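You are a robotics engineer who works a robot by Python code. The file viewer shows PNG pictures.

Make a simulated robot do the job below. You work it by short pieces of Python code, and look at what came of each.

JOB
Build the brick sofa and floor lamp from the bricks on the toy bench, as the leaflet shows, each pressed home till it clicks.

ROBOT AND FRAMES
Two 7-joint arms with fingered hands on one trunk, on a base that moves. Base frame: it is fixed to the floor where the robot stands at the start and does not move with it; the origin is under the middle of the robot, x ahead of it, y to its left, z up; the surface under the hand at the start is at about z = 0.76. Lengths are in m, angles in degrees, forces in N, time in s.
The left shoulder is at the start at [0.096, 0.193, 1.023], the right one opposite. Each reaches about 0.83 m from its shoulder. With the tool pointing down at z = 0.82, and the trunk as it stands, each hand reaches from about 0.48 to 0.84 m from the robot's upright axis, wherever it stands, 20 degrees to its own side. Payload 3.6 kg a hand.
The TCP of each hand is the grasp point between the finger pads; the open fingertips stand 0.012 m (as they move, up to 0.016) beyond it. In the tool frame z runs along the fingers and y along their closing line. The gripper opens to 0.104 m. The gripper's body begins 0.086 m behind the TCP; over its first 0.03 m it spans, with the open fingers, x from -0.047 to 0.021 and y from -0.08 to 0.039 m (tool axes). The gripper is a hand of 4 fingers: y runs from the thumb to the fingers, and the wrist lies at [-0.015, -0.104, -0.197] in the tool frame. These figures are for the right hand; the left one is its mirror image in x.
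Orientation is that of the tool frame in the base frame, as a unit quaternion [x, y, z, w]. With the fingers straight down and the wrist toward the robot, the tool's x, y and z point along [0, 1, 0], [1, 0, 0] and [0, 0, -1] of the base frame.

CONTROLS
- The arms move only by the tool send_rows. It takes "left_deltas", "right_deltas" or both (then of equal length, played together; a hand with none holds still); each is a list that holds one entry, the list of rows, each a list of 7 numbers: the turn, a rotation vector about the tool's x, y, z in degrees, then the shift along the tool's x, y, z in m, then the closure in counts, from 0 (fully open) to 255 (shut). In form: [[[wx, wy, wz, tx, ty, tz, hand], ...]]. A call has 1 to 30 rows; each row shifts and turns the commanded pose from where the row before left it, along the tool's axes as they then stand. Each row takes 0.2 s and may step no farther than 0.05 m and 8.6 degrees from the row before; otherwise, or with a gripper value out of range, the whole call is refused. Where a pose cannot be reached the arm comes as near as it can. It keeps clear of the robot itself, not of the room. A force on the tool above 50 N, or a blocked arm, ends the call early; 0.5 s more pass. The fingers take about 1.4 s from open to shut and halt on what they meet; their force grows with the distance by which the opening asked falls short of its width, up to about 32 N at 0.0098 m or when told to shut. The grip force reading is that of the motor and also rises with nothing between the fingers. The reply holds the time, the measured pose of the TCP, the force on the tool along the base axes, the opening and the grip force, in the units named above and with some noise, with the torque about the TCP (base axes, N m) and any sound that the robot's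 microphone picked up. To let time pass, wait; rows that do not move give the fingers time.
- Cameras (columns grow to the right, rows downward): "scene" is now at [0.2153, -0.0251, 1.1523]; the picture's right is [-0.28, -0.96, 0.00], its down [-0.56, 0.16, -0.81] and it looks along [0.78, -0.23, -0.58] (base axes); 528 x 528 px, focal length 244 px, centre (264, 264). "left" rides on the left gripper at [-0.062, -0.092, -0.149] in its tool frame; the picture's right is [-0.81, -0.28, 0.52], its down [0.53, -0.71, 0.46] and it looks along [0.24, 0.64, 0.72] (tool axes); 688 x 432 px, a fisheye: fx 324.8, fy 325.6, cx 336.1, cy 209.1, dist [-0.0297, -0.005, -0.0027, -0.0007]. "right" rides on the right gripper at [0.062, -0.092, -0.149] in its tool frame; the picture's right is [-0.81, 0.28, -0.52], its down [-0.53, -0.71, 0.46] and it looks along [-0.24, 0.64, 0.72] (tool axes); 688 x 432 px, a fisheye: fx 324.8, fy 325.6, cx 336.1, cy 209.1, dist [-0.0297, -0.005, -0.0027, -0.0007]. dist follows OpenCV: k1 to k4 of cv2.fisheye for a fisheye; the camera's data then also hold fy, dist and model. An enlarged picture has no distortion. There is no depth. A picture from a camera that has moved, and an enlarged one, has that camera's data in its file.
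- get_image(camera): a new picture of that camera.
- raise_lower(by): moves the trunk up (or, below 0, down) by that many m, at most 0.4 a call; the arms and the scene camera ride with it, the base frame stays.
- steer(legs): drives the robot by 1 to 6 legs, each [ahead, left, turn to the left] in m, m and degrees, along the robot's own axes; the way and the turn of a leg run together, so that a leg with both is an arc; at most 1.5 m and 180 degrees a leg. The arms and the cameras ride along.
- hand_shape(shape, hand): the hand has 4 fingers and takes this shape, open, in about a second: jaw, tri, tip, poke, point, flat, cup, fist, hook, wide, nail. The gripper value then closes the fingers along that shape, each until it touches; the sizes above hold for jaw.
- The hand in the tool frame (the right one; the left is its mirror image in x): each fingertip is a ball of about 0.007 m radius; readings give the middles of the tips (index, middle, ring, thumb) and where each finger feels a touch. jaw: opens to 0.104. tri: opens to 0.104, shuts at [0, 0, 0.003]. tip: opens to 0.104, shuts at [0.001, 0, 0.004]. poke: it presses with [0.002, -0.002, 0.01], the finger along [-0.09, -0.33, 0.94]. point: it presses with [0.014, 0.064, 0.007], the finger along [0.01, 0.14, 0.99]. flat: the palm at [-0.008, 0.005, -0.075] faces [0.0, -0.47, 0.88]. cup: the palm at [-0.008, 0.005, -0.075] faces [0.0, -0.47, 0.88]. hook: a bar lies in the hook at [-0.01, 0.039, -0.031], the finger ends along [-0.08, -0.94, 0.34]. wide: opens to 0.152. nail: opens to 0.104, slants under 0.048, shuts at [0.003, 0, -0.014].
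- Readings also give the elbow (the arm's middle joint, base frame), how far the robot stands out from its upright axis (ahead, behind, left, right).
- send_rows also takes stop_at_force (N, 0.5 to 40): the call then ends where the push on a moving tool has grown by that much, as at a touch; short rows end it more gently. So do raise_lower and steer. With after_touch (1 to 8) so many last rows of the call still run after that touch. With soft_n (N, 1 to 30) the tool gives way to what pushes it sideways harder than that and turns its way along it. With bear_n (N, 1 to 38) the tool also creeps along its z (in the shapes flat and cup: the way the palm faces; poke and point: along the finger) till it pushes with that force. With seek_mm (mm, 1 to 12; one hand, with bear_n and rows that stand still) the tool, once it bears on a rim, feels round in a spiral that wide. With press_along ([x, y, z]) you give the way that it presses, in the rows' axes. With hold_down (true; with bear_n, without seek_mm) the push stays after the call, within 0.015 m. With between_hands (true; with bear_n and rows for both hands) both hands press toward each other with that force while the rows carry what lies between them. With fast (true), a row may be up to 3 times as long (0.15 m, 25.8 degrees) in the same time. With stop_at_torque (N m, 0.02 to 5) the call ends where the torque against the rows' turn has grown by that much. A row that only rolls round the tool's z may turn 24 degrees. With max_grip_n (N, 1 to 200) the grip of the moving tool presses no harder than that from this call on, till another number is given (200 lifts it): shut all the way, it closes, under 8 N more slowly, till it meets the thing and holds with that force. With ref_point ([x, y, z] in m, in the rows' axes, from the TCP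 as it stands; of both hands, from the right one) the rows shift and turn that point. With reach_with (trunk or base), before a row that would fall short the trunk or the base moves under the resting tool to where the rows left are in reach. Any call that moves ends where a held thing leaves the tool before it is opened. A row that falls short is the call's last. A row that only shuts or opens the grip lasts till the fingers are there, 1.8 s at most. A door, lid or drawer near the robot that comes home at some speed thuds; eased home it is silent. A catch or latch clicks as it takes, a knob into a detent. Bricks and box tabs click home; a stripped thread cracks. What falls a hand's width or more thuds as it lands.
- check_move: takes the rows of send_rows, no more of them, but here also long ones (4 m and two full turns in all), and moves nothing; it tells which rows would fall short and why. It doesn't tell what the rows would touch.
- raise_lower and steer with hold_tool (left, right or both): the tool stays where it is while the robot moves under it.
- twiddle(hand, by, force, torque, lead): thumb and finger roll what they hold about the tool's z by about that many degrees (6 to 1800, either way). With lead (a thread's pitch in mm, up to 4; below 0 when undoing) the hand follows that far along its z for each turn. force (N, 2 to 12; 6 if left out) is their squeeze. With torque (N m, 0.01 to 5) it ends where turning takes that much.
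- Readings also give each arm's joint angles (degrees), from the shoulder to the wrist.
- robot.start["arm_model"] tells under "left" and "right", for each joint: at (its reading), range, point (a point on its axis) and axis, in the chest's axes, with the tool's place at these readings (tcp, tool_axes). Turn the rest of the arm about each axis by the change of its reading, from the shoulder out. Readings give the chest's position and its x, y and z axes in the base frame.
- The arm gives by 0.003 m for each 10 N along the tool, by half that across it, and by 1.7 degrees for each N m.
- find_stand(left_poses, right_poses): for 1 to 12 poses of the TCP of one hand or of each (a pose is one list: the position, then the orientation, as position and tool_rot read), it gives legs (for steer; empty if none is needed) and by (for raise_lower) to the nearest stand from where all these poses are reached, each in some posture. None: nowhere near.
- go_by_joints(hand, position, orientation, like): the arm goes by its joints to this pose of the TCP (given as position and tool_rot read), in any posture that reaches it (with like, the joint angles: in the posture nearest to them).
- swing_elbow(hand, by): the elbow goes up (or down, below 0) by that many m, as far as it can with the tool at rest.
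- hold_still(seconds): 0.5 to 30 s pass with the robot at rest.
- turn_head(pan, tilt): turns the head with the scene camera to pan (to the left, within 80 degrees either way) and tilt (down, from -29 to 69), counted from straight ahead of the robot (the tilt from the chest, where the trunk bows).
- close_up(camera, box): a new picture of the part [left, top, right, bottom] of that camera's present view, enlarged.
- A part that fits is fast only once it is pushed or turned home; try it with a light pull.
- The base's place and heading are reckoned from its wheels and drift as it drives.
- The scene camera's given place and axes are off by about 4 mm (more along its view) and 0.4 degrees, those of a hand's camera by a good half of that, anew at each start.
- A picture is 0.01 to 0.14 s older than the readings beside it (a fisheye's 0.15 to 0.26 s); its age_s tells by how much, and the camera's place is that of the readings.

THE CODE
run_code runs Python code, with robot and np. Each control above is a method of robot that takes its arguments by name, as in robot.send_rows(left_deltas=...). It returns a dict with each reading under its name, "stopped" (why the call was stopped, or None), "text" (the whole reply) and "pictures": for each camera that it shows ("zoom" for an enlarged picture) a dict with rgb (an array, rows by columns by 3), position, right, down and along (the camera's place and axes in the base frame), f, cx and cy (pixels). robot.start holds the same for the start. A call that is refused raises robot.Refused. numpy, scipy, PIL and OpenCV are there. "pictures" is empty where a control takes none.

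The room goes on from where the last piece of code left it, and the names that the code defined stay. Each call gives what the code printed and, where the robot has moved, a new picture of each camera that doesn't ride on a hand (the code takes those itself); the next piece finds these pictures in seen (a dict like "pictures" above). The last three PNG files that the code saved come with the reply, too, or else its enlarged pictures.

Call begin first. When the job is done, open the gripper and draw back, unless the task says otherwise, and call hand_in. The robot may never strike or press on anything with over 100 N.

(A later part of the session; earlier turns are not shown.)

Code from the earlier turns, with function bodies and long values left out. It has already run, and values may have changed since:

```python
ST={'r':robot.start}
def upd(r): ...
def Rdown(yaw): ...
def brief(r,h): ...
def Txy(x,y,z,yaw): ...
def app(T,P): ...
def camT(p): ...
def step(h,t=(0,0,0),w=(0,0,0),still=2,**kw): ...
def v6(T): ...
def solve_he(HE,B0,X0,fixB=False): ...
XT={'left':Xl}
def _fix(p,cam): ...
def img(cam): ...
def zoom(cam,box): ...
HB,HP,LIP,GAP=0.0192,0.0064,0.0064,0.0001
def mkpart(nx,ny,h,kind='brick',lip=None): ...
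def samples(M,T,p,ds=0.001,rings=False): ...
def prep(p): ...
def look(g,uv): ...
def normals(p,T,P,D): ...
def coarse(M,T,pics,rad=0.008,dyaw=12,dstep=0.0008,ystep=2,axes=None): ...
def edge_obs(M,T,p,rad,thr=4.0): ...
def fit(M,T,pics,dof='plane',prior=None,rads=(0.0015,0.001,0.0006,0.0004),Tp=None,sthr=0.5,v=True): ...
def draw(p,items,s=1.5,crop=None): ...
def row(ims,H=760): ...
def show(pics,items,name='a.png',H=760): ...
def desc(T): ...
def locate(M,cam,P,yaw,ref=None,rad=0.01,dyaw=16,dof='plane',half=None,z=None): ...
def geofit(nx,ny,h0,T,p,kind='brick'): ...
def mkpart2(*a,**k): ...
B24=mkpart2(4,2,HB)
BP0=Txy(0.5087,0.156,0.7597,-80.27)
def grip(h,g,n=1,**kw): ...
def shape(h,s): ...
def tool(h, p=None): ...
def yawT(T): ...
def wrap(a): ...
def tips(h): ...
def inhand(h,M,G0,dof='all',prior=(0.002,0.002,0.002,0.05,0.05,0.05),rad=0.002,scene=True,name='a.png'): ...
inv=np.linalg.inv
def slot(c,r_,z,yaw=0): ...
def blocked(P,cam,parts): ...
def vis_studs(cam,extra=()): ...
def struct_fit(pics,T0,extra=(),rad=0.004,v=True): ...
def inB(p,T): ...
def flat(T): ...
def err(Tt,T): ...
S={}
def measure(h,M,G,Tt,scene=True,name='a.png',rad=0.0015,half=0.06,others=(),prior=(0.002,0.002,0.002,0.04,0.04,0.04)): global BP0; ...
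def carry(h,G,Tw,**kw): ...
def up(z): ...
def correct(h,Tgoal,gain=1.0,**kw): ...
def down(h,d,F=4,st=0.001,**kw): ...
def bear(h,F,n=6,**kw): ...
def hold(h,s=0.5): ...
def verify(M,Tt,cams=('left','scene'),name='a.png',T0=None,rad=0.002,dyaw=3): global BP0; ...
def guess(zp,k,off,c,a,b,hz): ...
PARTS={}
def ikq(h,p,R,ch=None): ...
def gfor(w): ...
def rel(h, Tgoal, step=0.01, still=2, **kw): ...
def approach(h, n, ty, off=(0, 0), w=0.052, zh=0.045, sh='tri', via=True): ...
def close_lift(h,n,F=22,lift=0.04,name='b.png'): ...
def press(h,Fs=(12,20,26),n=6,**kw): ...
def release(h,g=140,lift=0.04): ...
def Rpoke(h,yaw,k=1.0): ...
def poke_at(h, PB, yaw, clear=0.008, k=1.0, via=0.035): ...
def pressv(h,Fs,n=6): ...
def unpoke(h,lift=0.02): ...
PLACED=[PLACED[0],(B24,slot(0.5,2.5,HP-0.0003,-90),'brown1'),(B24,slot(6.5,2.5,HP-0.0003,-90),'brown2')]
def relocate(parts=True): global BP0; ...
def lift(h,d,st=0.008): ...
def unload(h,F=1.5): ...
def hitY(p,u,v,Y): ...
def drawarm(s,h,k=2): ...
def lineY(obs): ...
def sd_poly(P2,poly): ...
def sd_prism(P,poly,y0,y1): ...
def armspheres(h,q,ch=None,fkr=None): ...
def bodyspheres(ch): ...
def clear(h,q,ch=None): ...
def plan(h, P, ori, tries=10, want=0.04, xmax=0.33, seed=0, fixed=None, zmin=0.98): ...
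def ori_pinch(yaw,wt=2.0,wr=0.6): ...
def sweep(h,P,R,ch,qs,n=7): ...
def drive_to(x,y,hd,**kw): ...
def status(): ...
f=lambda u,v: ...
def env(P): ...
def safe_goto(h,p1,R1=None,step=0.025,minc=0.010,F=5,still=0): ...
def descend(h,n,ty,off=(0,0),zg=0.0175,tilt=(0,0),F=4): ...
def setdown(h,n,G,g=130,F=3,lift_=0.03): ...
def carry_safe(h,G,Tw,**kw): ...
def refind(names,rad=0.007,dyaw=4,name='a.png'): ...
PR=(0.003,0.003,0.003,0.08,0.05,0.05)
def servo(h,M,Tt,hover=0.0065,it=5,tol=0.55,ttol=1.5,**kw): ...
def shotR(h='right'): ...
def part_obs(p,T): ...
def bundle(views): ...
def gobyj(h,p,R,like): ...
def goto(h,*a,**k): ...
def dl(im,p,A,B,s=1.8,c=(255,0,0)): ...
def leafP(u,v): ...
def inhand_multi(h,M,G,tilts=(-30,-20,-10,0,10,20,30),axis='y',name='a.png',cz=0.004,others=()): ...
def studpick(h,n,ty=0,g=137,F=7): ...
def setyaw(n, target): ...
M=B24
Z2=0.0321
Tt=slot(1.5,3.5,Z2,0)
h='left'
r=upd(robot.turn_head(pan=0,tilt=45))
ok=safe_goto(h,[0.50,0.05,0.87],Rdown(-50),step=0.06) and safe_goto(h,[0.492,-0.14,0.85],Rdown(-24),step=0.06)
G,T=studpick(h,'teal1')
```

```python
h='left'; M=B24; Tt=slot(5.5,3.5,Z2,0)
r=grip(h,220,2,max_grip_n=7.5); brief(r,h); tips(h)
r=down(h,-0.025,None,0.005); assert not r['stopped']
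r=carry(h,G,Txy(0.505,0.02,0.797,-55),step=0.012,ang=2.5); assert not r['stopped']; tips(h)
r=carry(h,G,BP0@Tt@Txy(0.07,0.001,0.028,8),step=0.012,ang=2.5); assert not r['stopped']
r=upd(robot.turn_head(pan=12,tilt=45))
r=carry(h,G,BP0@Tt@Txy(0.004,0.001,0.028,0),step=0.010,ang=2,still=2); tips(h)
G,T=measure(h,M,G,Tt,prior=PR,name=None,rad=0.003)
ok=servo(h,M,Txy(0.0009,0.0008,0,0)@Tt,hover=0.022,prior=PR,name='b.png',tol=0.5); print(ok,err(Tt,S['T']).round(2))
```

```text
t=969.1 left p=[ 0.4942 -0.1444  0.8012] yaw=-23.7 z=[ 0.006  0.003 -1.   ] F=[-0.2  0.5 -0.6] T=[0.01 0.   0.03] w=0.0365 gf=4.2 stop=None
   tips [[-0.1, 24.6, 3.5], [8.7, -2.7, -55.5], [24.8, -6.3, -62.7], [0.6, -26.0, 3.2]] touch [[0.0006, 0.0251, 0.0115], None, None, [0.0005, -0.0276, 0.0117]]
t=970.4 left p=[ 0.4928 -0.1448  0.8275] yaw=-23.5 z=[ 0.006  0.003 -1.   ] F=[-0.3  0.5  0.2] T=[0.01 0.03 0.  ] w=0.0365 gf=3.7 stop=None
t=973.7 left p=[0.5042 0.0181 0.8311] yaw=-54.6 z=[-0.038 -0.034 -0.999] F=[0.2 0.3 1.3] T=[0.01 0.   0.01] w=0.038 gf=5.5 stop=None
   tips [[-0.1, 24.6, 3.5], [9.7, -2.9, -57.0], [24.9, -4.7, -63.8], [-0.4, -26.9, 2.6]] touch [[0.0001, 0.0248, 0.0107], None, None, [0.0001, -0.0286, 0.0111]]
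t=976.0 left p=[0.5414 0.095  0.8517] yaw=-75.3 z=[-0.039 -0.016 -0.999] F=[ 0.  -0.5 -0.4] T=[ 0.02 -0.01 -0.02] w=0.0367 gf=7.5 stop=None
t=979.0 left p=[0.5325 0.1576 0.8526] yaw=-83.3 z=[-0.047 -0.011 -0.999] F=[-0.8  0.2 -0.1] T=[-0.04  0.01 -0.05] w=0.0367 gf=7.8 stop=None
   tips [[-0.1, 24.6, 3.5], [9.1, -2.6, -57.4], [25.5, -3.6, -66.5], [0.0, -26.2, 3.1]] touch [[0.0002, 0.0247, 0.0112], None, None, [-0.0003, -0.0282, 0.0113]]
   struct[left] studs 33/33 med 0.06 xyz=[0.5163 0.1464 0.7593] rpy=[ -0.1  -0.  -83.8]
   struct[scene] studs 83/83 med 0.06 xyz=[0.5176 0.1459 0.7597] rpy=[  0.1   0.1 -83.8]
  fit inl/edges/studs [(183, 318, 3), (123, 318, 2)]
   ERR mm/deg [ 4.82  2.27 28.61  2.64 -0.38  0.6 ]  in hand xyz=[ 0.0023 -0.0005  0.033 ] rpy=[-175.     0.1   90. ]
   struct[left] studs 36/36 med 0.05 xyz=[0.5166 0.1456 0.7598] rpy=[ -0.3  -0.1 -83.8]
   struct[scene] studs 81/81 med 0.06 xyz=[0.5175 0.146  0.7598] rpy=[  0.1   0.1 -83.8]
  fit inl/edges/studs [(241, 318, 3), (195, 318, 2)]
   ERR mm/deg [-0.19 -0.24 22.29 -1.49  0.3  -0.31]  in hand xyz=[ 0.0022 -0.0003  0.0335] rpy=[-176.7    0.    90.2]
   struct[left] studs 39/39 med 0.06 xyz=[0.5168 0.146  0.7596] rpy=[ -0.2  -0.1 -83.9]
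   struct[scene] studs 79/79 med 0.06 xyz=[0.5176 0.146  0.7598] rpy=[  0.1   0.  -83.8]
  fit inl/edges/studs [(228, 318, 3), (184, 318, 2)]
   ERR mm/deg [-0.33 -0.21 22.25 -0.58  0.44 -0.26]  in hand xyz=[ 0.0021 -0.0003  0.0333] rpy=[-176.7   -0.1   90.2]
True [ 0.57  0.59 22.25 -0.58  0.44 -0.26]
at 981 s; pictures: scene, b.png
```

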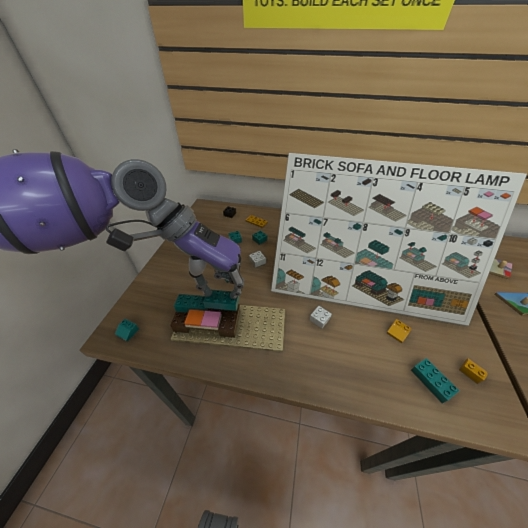

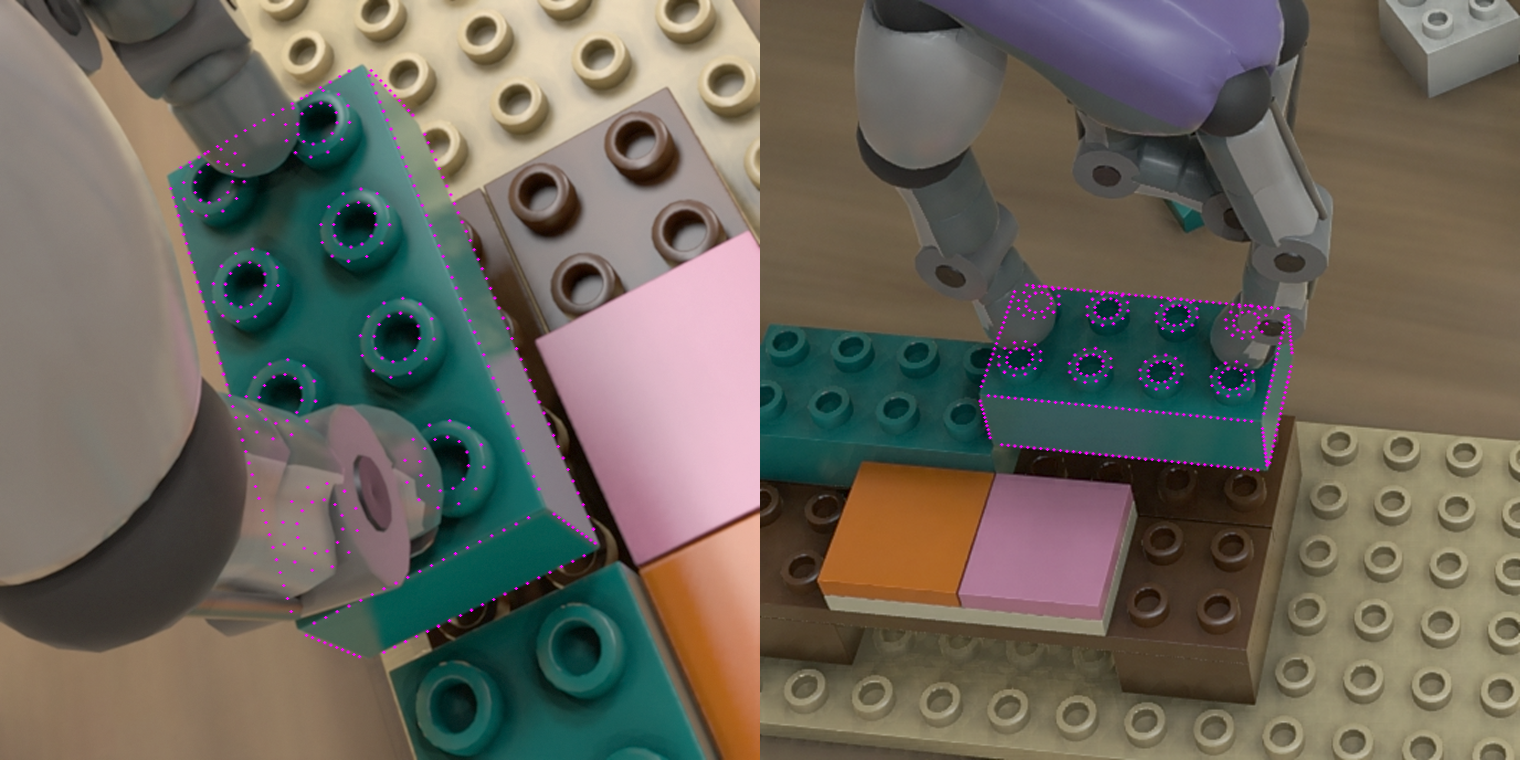

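```python
r=down(h,0.007,2.5)
G,T=measure(h,M,S['G'],Tt,prior=PR,name=None)
if not r['stopped']:
    r=down(h,0.008,2.5)
    G,T=measure(h,M,S['G'],Tt,prior=PR)
```

```text
t=982.5 left p=[0.5315 0.1638 0.8398] yaw=-83.9 z=[-0.072 -0.004 -0.997] F=[ 0.4  0.1 -0.2] T=[-0.01 -0.02 -0.01] w=0.0367 gf=7.7 stop=None
   struct[left] studs 38/39 med 0.05 xyz=[0.5172 0.1474 0.7597] rpy=[ -0.2   0.1 -83.7]
   struct[scene] studs 84/84 med 0.06 xyz=[0.5176 0.146  0.7598] rpy=[  0.1   0.  -83.8]
  fit inl/edges/studs [(228, 318, 3), (179, 318, 2)]
   ERR mm/deg [ 0.25  0.35 14.79 -0.8   0.07 -0.27]  in hand xyz=[ 0.0022 -0.0004  0.0338] rpy=[-176.9    0.3   90.2]
t=984.4 left p=[0.5322 0.1619 0.832 ] yaw=-83.9 z=[-0.072 -0.004 -0.997] F=[ 0.2 -0.9  0.2] T=[0.01 0.03 0.05] w=0.0367 gf=7.3 stop=None
   struct[left] studs 37/37 med 0.05 xyz=[0.516  0.1462 0.7601] rpy=[ -0.2  -0.  -83.9]
   struct[scene] studs 85/85 med 0.06 xyz=[0.5175 0.146  0.7599] rpy=[  0.    0.  -83.8]
  fit inl/edges/studs [(181, 318, 3), (232, 318, 2)]
   ERR mm/deg [ 0.52  0.5   7.25 -1.92 -0.07 -0.18]  in hand xyz=[ 0.0019 -0.0003  0.0338] rpy=[-178.     0.4   90.1]
at 984 s; pictures: scene, a.png
```

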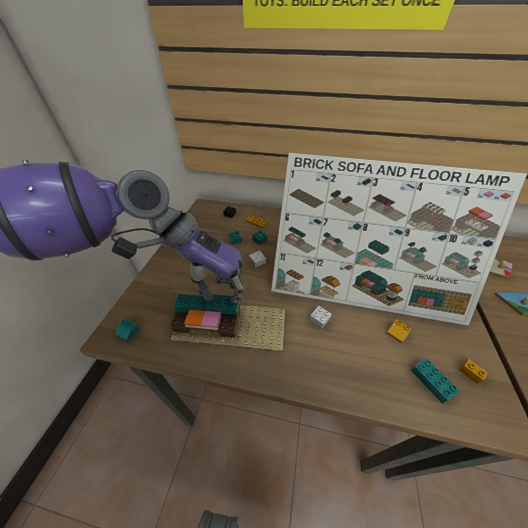

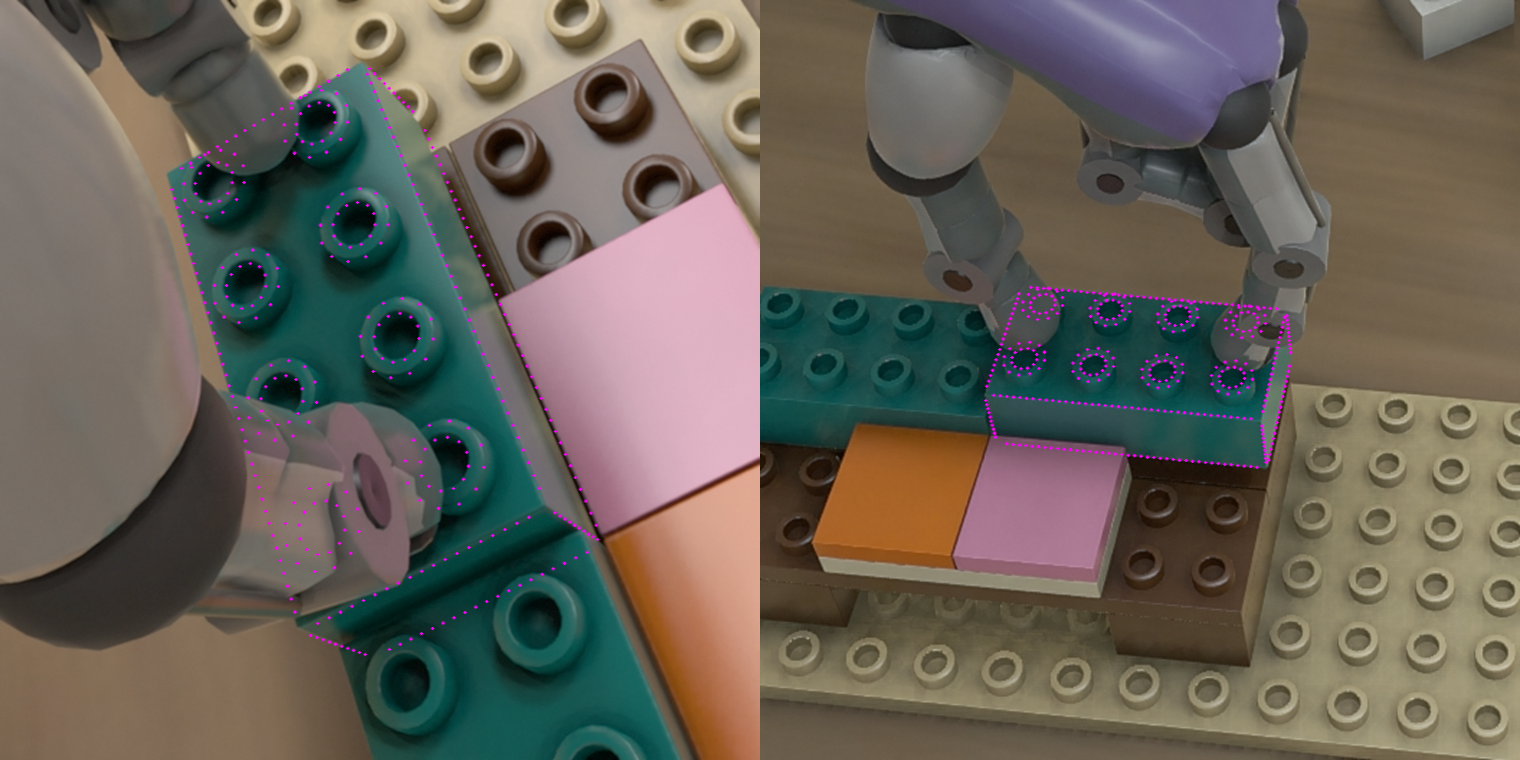

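```python
correct(h,Txy(0.0002,0.0002,0,0)@Tt@up(0.0065),0.7); G,T=measure(h,M,S['G'],Tt,prior=PR,name=None)
r=down(h,0.008,3)
G,T=measure(h,M,S['G'],Tt,prior=PR)
```

```text
struct[left] studs 36/36 med 0.05 xyz=[0.5174 0.1445 0.7591] rpy=[ -0.1   0.  -83.9]
   struct[scene] studs 84/84 med 0.05 xyz=[0.5177 0.1459 0.7597] rpy=[  0.1   0.  -83.8]
  fit inl/edges/studs [(230, 318, 3), (156, 318, 3)]
   ERR mm/deg [0.73 1.   5.78 1.18 0.57 0.29]  in hand xyz=[ 0.0022 -0.0005  0.0331] rpy=[-176.4   -0.6   90.1]
t=986.6 left p=[0.5317 0.162  0.8288] yaw=-83.4 z=[-0.044 -0.006 -0.999] F=[-0.3 -0.1  0.4] T=[-0.    0.01 -0.02] w=0.0368 gf=8.1 stop=stopped in row 5 (left hand): the force on the tool changed by as much as was asked; the commanded pose now lies on the row's line, as far along as the tool got
   > stopped in row 5 (left hand): the force on the tool changed by as much as was asked; the commanded pose now lies on the row's line, as far along as the tool got
   struct[left] studs 35/35 med 0.05 xyz=[0.5171 0.1464 0.76  ] rpy=[ -0.1  -0.1 -83.8]
   struct[scene] studs 84/84 med 0.05 xyz=[0.5175 0.146  0.7599] rpy=[  0.1   0.  -83.8]
  fit inl/edges/studs [(221, 318, 3), (159, 318, 2)]
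   ERR mm/deg [0.76 1.26 4.   0.34 0.52 0.1 ]  in hand xyz=[ 0.002  -0.0005  0.0332] rpy=[-177.2   -0.5   90.3]
at 987 s; pictures: scene, a.png
```

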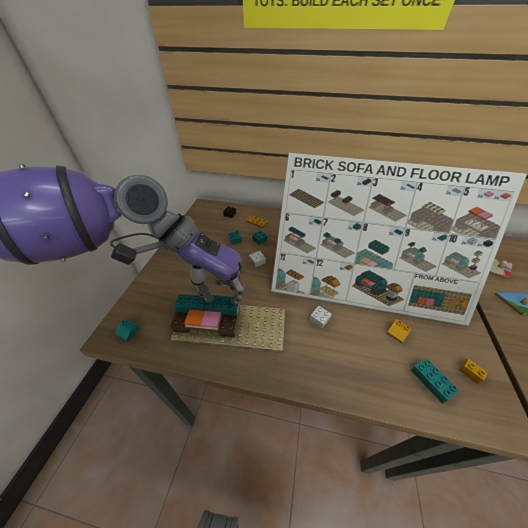

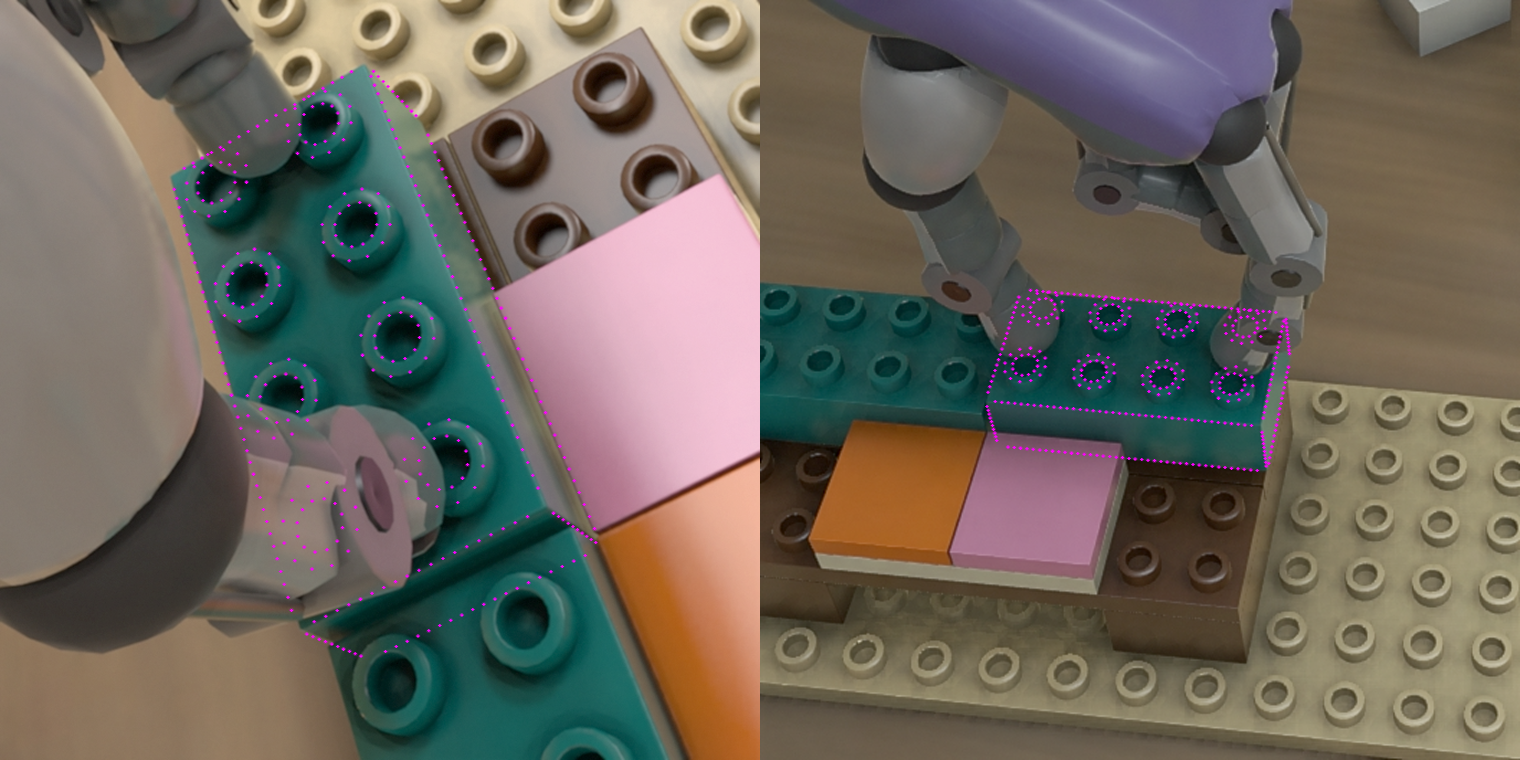

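```python
def slide(h,Tt,z=0.0042,gain=1.0):
    Tg=S['T'].copy(); Tg[:3,3]=(Tt@up(z))[:3,3]; return correct(h,Tg,gain)
r=slide(h,Tt); brief(r,h); G,T=measure(h,M,S['G'],Tt,prior=PR,name=None)
r=down(h,0.005,3)
G,T=measure(h,M,S['G'],Tt,prior=PR)
```

```text
t=987.3 left p=[0.5305 0.163  0.8295] yaw=-83.4 z=[-0.044 -0.006 -0.999] F=[0.5 0.5 0.3] T=[-0.01 -0.02 -0.02] w=0.0368 gf=8.2 stop=None
   struct[left] studs 34/34 med 0.05 xyz=[0.5162 0.1467 0.7596] rpy=[ -0.1   0.  -83.9]
   struct[scene] studs 82/82 med 0.05 xyz=[0.5173 0.146  0.7599] rpy=[  0.1   0.  -83.8]
  fit inl/edges/studs [(222, 318, 3), (176, 318, 2)]
   ERR mm/deg [-0.35 -0.09  3.69  0.41 -0.33  0.08]  in hand xyz=[ 0.0021 -0.0004  0.0335] rpy=[-177.2    0.3   90.3]
t=988.6 left p=[0.5302 0.1625 0.8285] yaw=-83.4 z=[-0.044 -0.006 -0.999] F=[0.  0.7 0.1] T=[ 0.05  0.   -0.03] w=0.0368 gf=7.6 stop=stopped in row 4 (left hand): the force on the tool changed by as much as was asked; the commanded pose now lies on the row's line, as far along as the tool got
   > stopped in row 4 (left hand): the force on the tool changed by as much as was asked; the commanded pose now lies on the row's line, as far along as the tool got
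   struct[left] studs 35/35 med 0.05 xyz=[0.5178 0.1467 0.7611] rpy=[ -0.1  -0.  -83.7]
   struct[scene] studs 83/83 med 0.06 xyz=[0.5172 0.1463 0.7598] rpy=[  0.1   0.  -83.7]
  fit inl/edges/studs [(224, 318, 3), (155, 318, 2)]
   ERR mm/deg [-0.2   0.12  3.35  0.62  0.65 -0.13]  in hand xyz=[ 0.002  -0.0006  0.0331] rpy=[-176.9   -0.7   90.3]
at 989 s; pictures: scene, a.png
```

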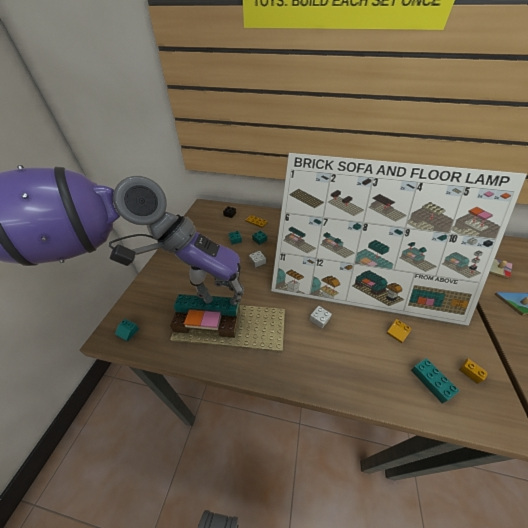

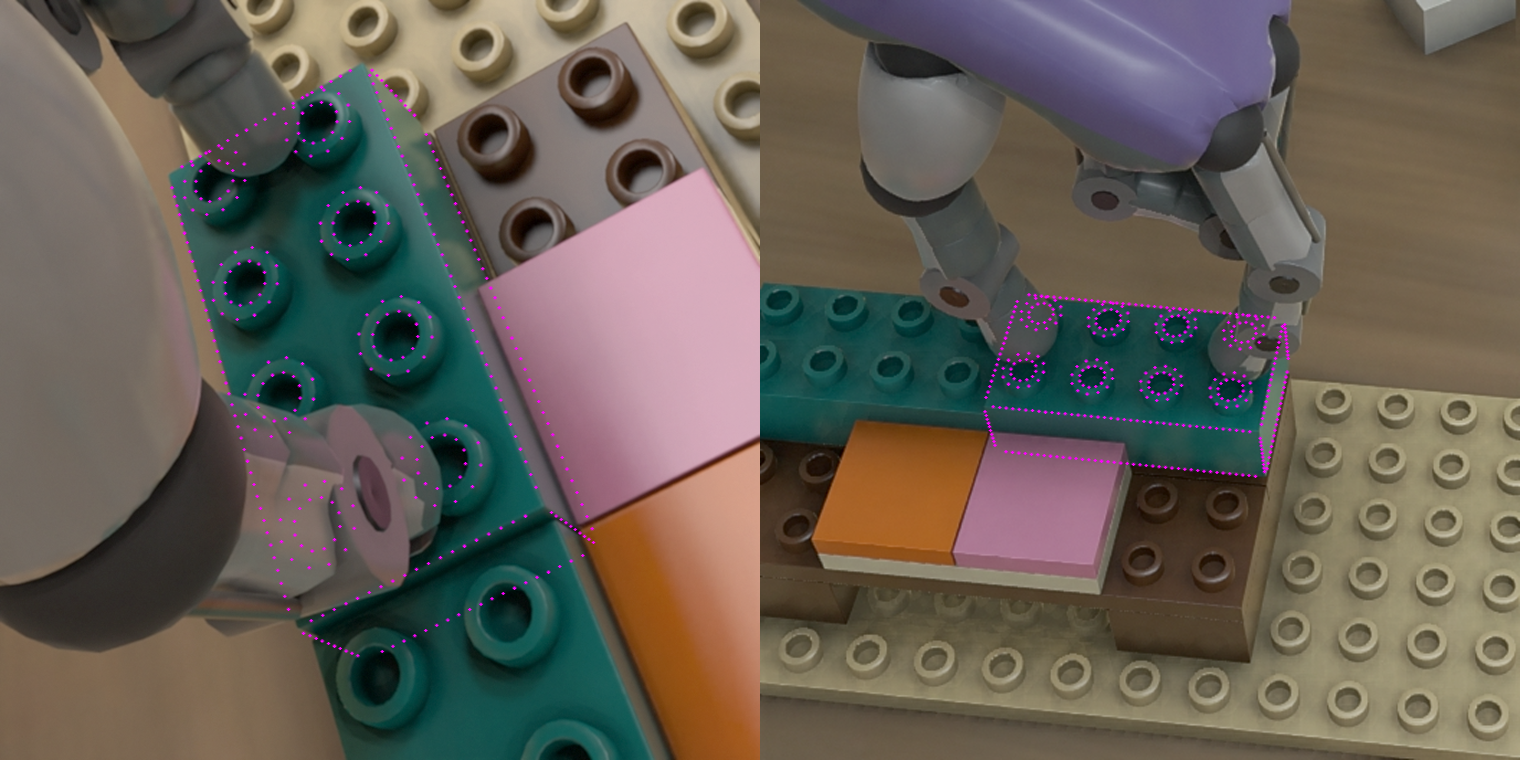

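```python
ok=pressv(h,(10,18,24,28,32)); tips(h); print(ok)
unload(h); r=down(h,-0.001,None)
r=grip(h,145,2); brief(r,h)
r=down(h,-0.008,None,0.002); r=lift(h,0.04)
T=verify(M,Tt)
```

```text
t=989.9 left p=[0.5312 0.162  0.8269] yaw=-83.4 z=[-0.042 -0.006 -0.999] F=[-1.1  0.9  9.4] T=[ 0.06  0.02 -0.05] w=0.0378 gf=7.5 stop=None
t=991.3 left p=[0.5305 0.162  0.8275] yaw=-83.5 z=[-0.041 -0.01  -0.999] F=[-1.5  0.4 17.3] T=[ 0.1   0.07 -0.02] w=0.0389 gf=7.6 stop=None
t=992.7 left p=[0.5306 0.1629 0.8232] yaw=-83.5 z=[-0.04  -0.007 -0.999] F=[-2.5  0.7 24. ] T=[ 0.22  0.1  -0.01] w=0.0391 gf=7.6 stop=None
   > heard: click
   tips [[-1.0, 22.7, 2.3], [9.1, -2.6, -57.4], [25.5, -3.6, -66.5], [-1.7, -28.5, 2.0]] touch [[-0.0002, 0.0236, 0.0098], None, None, [-0.0013, -0.0291, 0.0097]]
True
t=993.9 left p=[0.5297 0.1639 0.8239] yaw=-83.4 z=[-0.042 -0.006 -0.999] F=[ 0.4 -0.2  2.6] T=[ 0.01  0.03 -0.04] w=0.0386 gf=7.5 stop=None
t=994.2 left p=[0.5296 0.164  0.824 ] yaw=-83.5 z=[-0.044 -0.006 -0.999] F=[-0.7 -0.2  0.4] T=[-0.05  0.05 -0.03] w=0.0385 gf=7.0 stop=None
t=995.5 left p=[0.5297 0.1639 0.824 ] yaw=-83.5 z=[-0.044 -0.006 -0.999] F=[ 0.   0.2 -0.2] T=[-0.01  0.05  0.01] w=0.0467 gf=0.0 stop=None
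t=996.7 left p=[0.5307 0.1633 0.8319] yaw=-83.5 z=[-0.044 -0.006 -0.999] F=[ 0.5 -0.6  0.1] T=[0.   0.02 0.04] w=0.0453 gf=0.0 stop=None
t=998.4 left p=[0.5307 0.1625 0.8723] yaw=-83.5 z=[-0.044 -0.006 -0.999] F=[ 0.3 -1.6  0.5] T=[-0.02  0.    0.03] w=0.0452 gf=0.0 stop=None
   struct[left] studs 36/36 med 0.03 xyz=[0.5177 0.1468 0.7598] rpy=[ -0.1  -0.  -83.7]
   struct[scene] studs 86/86 med 0.06 xyz=[0.5173 0.1466 0.7598] rpy=[  0.1   0.  -83.6]
  fit inl/edges/studs [(185, 318, 6), (207, 318, 8)]
   VERIFY [-0.08 -0.07 -0.19 -0.44  0.03  0.15]
at 998 s; pictures: scene, a.png
```

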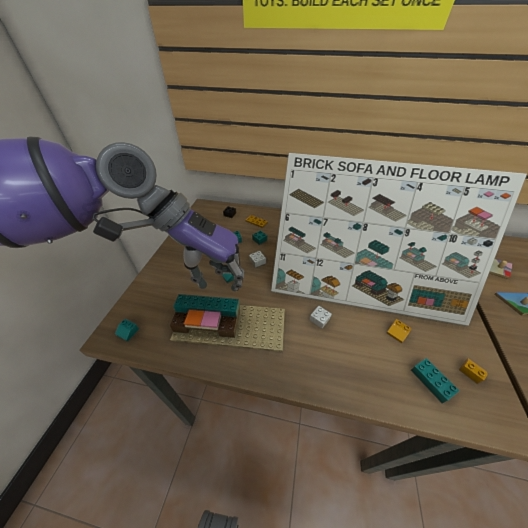

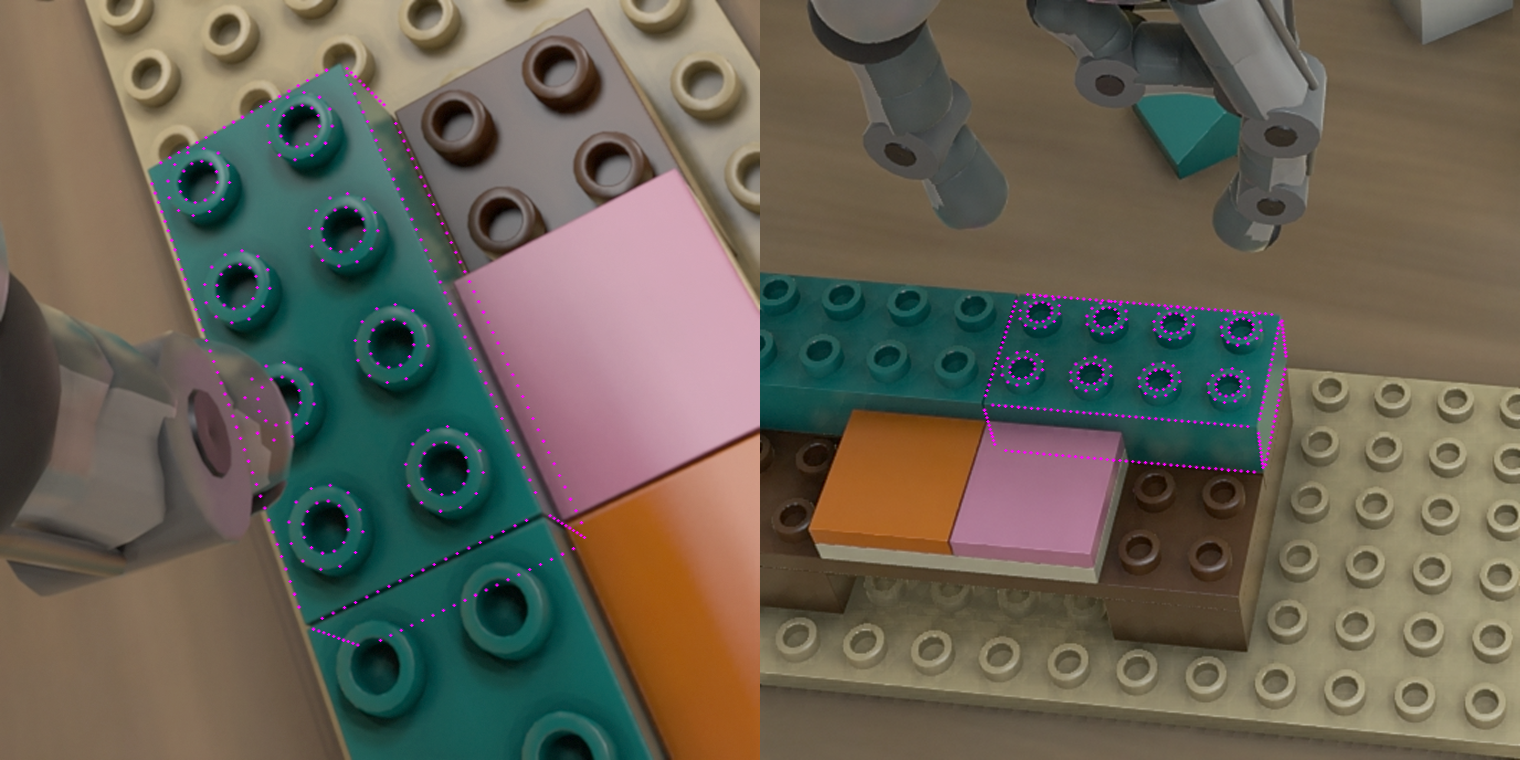

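```python
PLACED.append((B24,Tt@up(-0.0002),'teal1')); PARTS.pop('teal1')
h='left'
ok=safe_goto(h,[0.58,0.36,0.90],Rdown(-70),step=0.08); assert ok
s2=relocate(False)
refind(['tealA','tealB','white2','amberP','black'],name='b.png')
setyaw('tealA',-58); setyaw('tealB',-36)
for n in ('tealA','tealB'):
    M,T=PARTS[n]; q,e,m=ikq(h,T[:3,3]+[0,0,0.03],Rdown(yawT(T))); print(n,q,e,m,clear(h,q))
for g in (200,210,220):
    r=grip(h,g,2,max_grip_n=20); print(g,r['left_grip_width']); tips(h)
```

```text
t=1007.9 left p=[0.5783 0.3596 0.8998] yaw=-70.0 z=[ 0.004  0.002 -1.   ] F=[-0.7 -0.3 -0.2] T=[-0.02 -0.01  0.01] w=0.0452 gf=0.0 stop=None
   worst (0.143, 'fing', 'leaf') q [113.5, 74.3, -78.9, 85.2, 119.9, -73.6, -63.5]
   struct[scene] studs 66/66 med 0.06 xyz=[0.5172 0.1465 0.7598] rpy=[  0.    0.  -83.6]
   shift xyz=[ 0.0001 -0.0001  0.    ] rpy=[ 0.  0. -0.]
tealA   fit inl/edges/studs [(95, 222, 4)]
   xyz=[0.786  0.2171 0.7597] rpy=[  0.   0. -58.] 22.3
tealB   fit inl/edges/studs [(132, 222, 4)]
   xyz=[0.8019 0.1478 0.7597] rpy=[   0.     0.  -126.7] 22.7
white2   fit inl/edges/studs [(181, 222, 4)]
   xyz=[0.7134 0.1338 0.7597] rpy=[   0.     0.  -138.1] 22.4
amberP   fit inl/edges/studs [(182, 279, 8)]
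   xyz=[0.8857 0.1775 0.7597] rpy=[   0.     0.  -110.5] 24.1
black   fit inl/edges/studs [(112, 222, 1)]
   xyz=[0.9072 0.2723 0.7597] rpy=[   0.    0. -100.] 21.4
tealA yaw -58.0
tealB yaw -36.7
tealA [110.  16. -73.  11. 110. -66. -74.] 0.0046 9 (0.057, 'fing', 'table')
tealB [112.  22. -93.  41. 104. -44. -26.] 0.0 39 (0.052, 'fing', 'table')
200 0.0201
   tips [[-0.1, 17.2, 4.3], [9.3, -3.8, -47.0], [25.0, -7.6, -55.2], [0.1, -17.6, 3.4]] touch None
210 0.0181
   tips [[-0.5, 16.7, 4.1], [8.7, -3.4, -48.1], [25.2, -6.1, -54.3], [0.7, -16.2, 2.8]] touch None
220 0.0118
   tips [[-0.9, 12.3, 4.1], [9.3, -3.7, -47.2], [25.2, -6.1, -54.3], [0.2, -13.1, 3.2]] touch None
at 1011 s; pictures: scene, b.png
```

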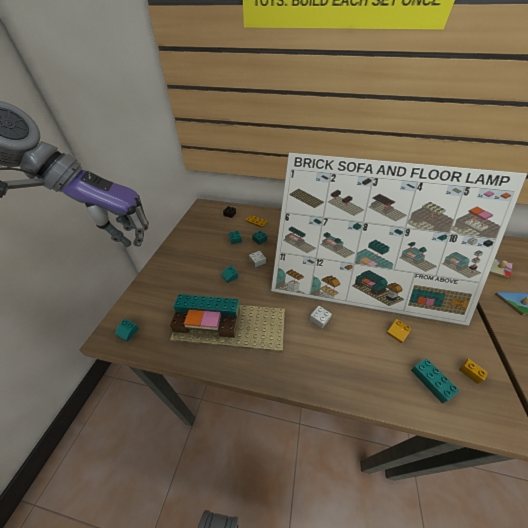

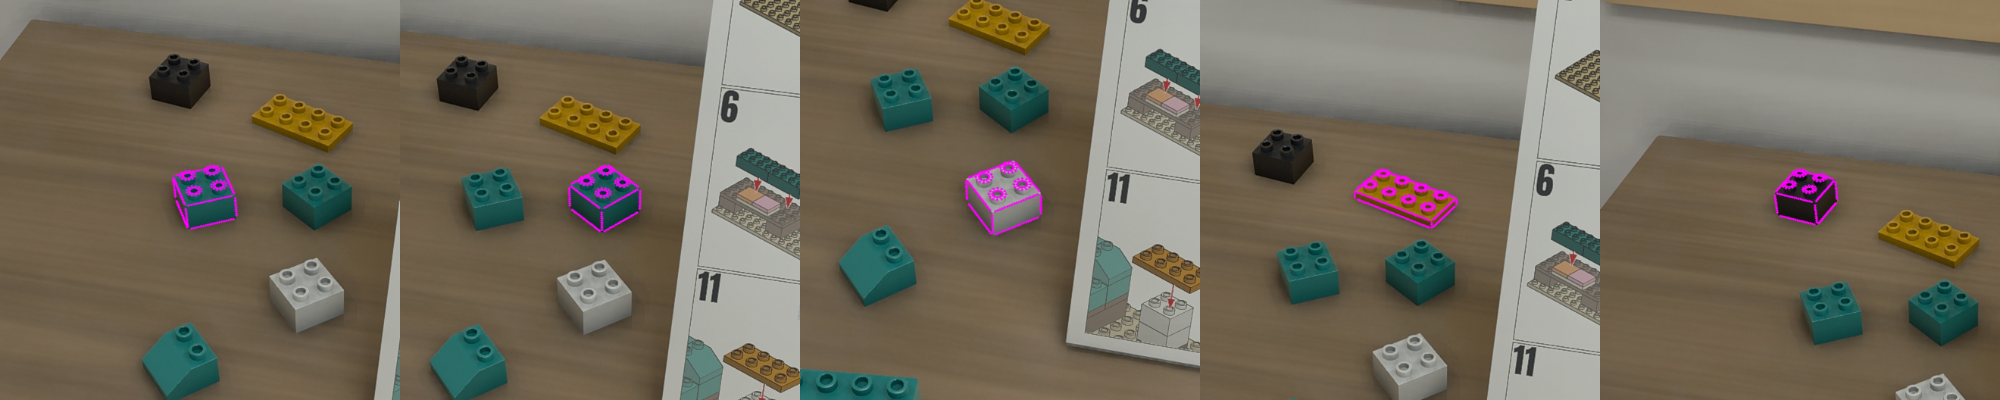

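```python
h='left'
r=drive_to(0.135,0.04,0); r=upd(robot.turn_head(pan=12,tilt=47)); s2=relocate(True); status()
print(ikq(h,app(BP0@slot(0.5,1.5,0.065),[0,0,0]),Rdown(-84)),ikq(h,app(BP0@slot(6.5,1.5,0.065),[0,0,0]),Rdown(-84)))
refind(['tealA'],name=None)
def studpick(h,n,ty=0,g=137,F=7,gc=220):
    M,T=PARTS[n]; R=Rdown(yawT(T)+ty); dz=M['h']-HP
    if ST['r'][h+'_shape']!='tip': shape(h,'tip')
    grip(h,g,2,max_grip_n=20)
    goto(h,[T[0,3],T[1,3],0.83+dz],R,v=False); r=goto(h,[T[0,3],T[1,3],0.795+dz],R,step=0.02,still=3)
    p=img(h); T,z_=locate(M,h,T[:3,3],yawT(T),p,rad=0.005,dyaw=3); PARTS[n]=(M,T); S['ToolW']=camT(p)@inv(XT[h])
    r=descend(h,n,ty,zg=0.023+dz); r=down(h,0.010,3); r=bear(h,4,4); tips(h)
    G,T=inhand(h,M,inv(tool(h))@T,dof='z',prior=None,name='b.png')
    r=grip(h,gc,3,max_grip_n=F); brief(r,h); r=down(h,-0.014,None,0.002); tips(h)
    G=G.copy(); G[2,3]=0.0203+dz
    G,T=inhand(h,M,G,rad=0.003,prior=(0.004,0.004,0.004,0.1,0.1,0.1)); S['G']=G; return G,T
M,T=PARTS['tealA']
ok=safe_goto(h,[T[0,3],T[1,3],0.85],Rdown(yawT(T)),step=0.06); assert ok
G,T=studpick(h,'tealA',g=211,gc=255)
```

```text
base [ 0.1305  0.0342 -0.3   ] None [0.558, 0.277, 0.575, 0.569]
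   struct[scene] studs 66/66 med 0.05 xyz=[0.5171 0.1461 0.7597] rpy=[ -0.1  -0.  -83.6]
   shift xyz=[ 0.0004 -0.0001  0.    ] rpy=[ 0.  0. -0.]
   left [0.6376 0.3972 0.8996] [113.5, 74.2, -78.9, 85.0, 120.0, -73.9, -63.6] (0.167, 'fing', 'table')
   right [ 0.5456 -0.3621  0.9613] [111.1, 102.9, -67.8, 129.3, -104.3, 67.9, -139.4] (0.124, 'fing', 'leaf')
   body [0.3611 0.3748 0.5174 0.2268] [0.1987 0.0402 1.1102]
(array([107.,  82., -90., 129., 105., -51., -47.]), np.float64(0.0), 15) (array([ 99.,  65., -81., 132.,  88., -53., -22.]), np.float64(0.0), 12)
tealA   fit inl/edges/studs [(104, 222, 4)]
   xyz=[0.7858 0.2164 0.7597] rpy=[  0.    0.  -58.1] 22.4
t=1024.7 left p=[0.7876 0.2178 0.8512] yaw=-57.9 z=[ 0.    -0.004 -1.   ] F=[-0.   0.5  0.7] T=[-0.   -0.01  0.02] w=0.0117 gf=0.1 stop=None
   worst (0.118, 'fing', 'table') q [113.9, 40.2, -83.9, 65.6, 106.6, -57.1, -39.8]
t=1027.2 left p=[0.786  0.2163 0.8077] yaw=-58.4 z=[-0.002  0.004 -1.   ] F=[-0.2 -0.5  0.3] T=[0.01 0.02 0.  ] w=0.0157 gf=0.0 stop=None
  fit inl/edges/studs [(179, 222, 2)]
   xyz=[0.7853 0.2167 0.7597] rpy=[  0.    0.  -58.2] 20.9
t=1028.4 left p=[0.7854 0.2153 0.7948] yaw=-57.8 z=[ 0.001 -0.006 -1.   ] F=[-1.3 -0.2 -0.1] T=[-0.01 -0.02 -0.02] w=0.0157 gf=0.0 stop=None
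t=1030.7 left p=[0.7862 0.2154 0.7905] yaw=-57.8 z=[ 0.001 -0.006 -1.   ] F=[0.8 0.3 1.2] T=[0.05 0.01 0.  ] w=0.0166 gf=0.0 stop=stopped in row 9 (left hand): the force on the tool changed by as much as was asked; the commanded pose now lies on the row's line, as far along as the tool got
   > stopped in row 9 (left hand): the force on the tool changed by as much as was asked; the commanded pose now lies on the row's line, as far along as the tool got
t=1032.0 left p=[0.7861 0.2151 0.7896] yaw=-57.8 z=[ 0.001 -0.006 -1.   ] F=[1.4 0.1 3.9] T=[ 0.03  0.   -0.02] w=0.0181 gf=5.3 stop=None
   tips [[-0.2, 13.9, 4.4], [8.6, -2.8, -49.0], [24.7, -6.6, -56.3], [0.2, -16.9, 1.7]] touch [[0.0018, 0.0145, 0.0101], None, None, [0.0, -0.0145, 0.0082]]
  fit inl/edges/studs [(143, 222, 2)]
   world xyz=[0.7861 0.2148 0.7588] rpy=[ -0.1  -0.  -58.3] in hand xyz=[0.0003 0.0003 0.0306] rpy=[-179.9   -0.3   90.4]
t=1033.0 left p=[0.7861 0.2149 0.7897] yaw=-57.9 z=[ 0.    -0.004 -1.   ] F=[-0.1  0.3  4.2] T=[ 0.03  0.01 -0.05] w=0.0173 gf=6.7 stop=None
t=1034.7 left p=[0.7861 0.2154 0.801 ] yaw=-57.9 z=[ 0.    -0.004 -1.   ] F=[-0.   0.3 -0.1] T=[-0.01 -0.02 -0.05] w=0.0172 gf=7.1 stop=None
   tips [[-1.5, 13.0, 4.4], [7.4, -3.5, -57.9], [25.2, -5.0, -65.7], [0.3, -16.3, 2.9]] touch [[0.0055, 0.013, 0.0099], None, None, [0.0043, -0.0159, 0.0092]]
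  fit inl/edges/studs [(174, 222, 3)]
   world xyz=[0.7856 0.2159 0.7713] rpy=[  4.3  -0.6 -57.7] in hand xyz=[ 0.0013 -0.0006  0.0309] rpy=[-175.6    0.2   89.8]
at 1035 s; pictures: scene, b.png, a.png
```

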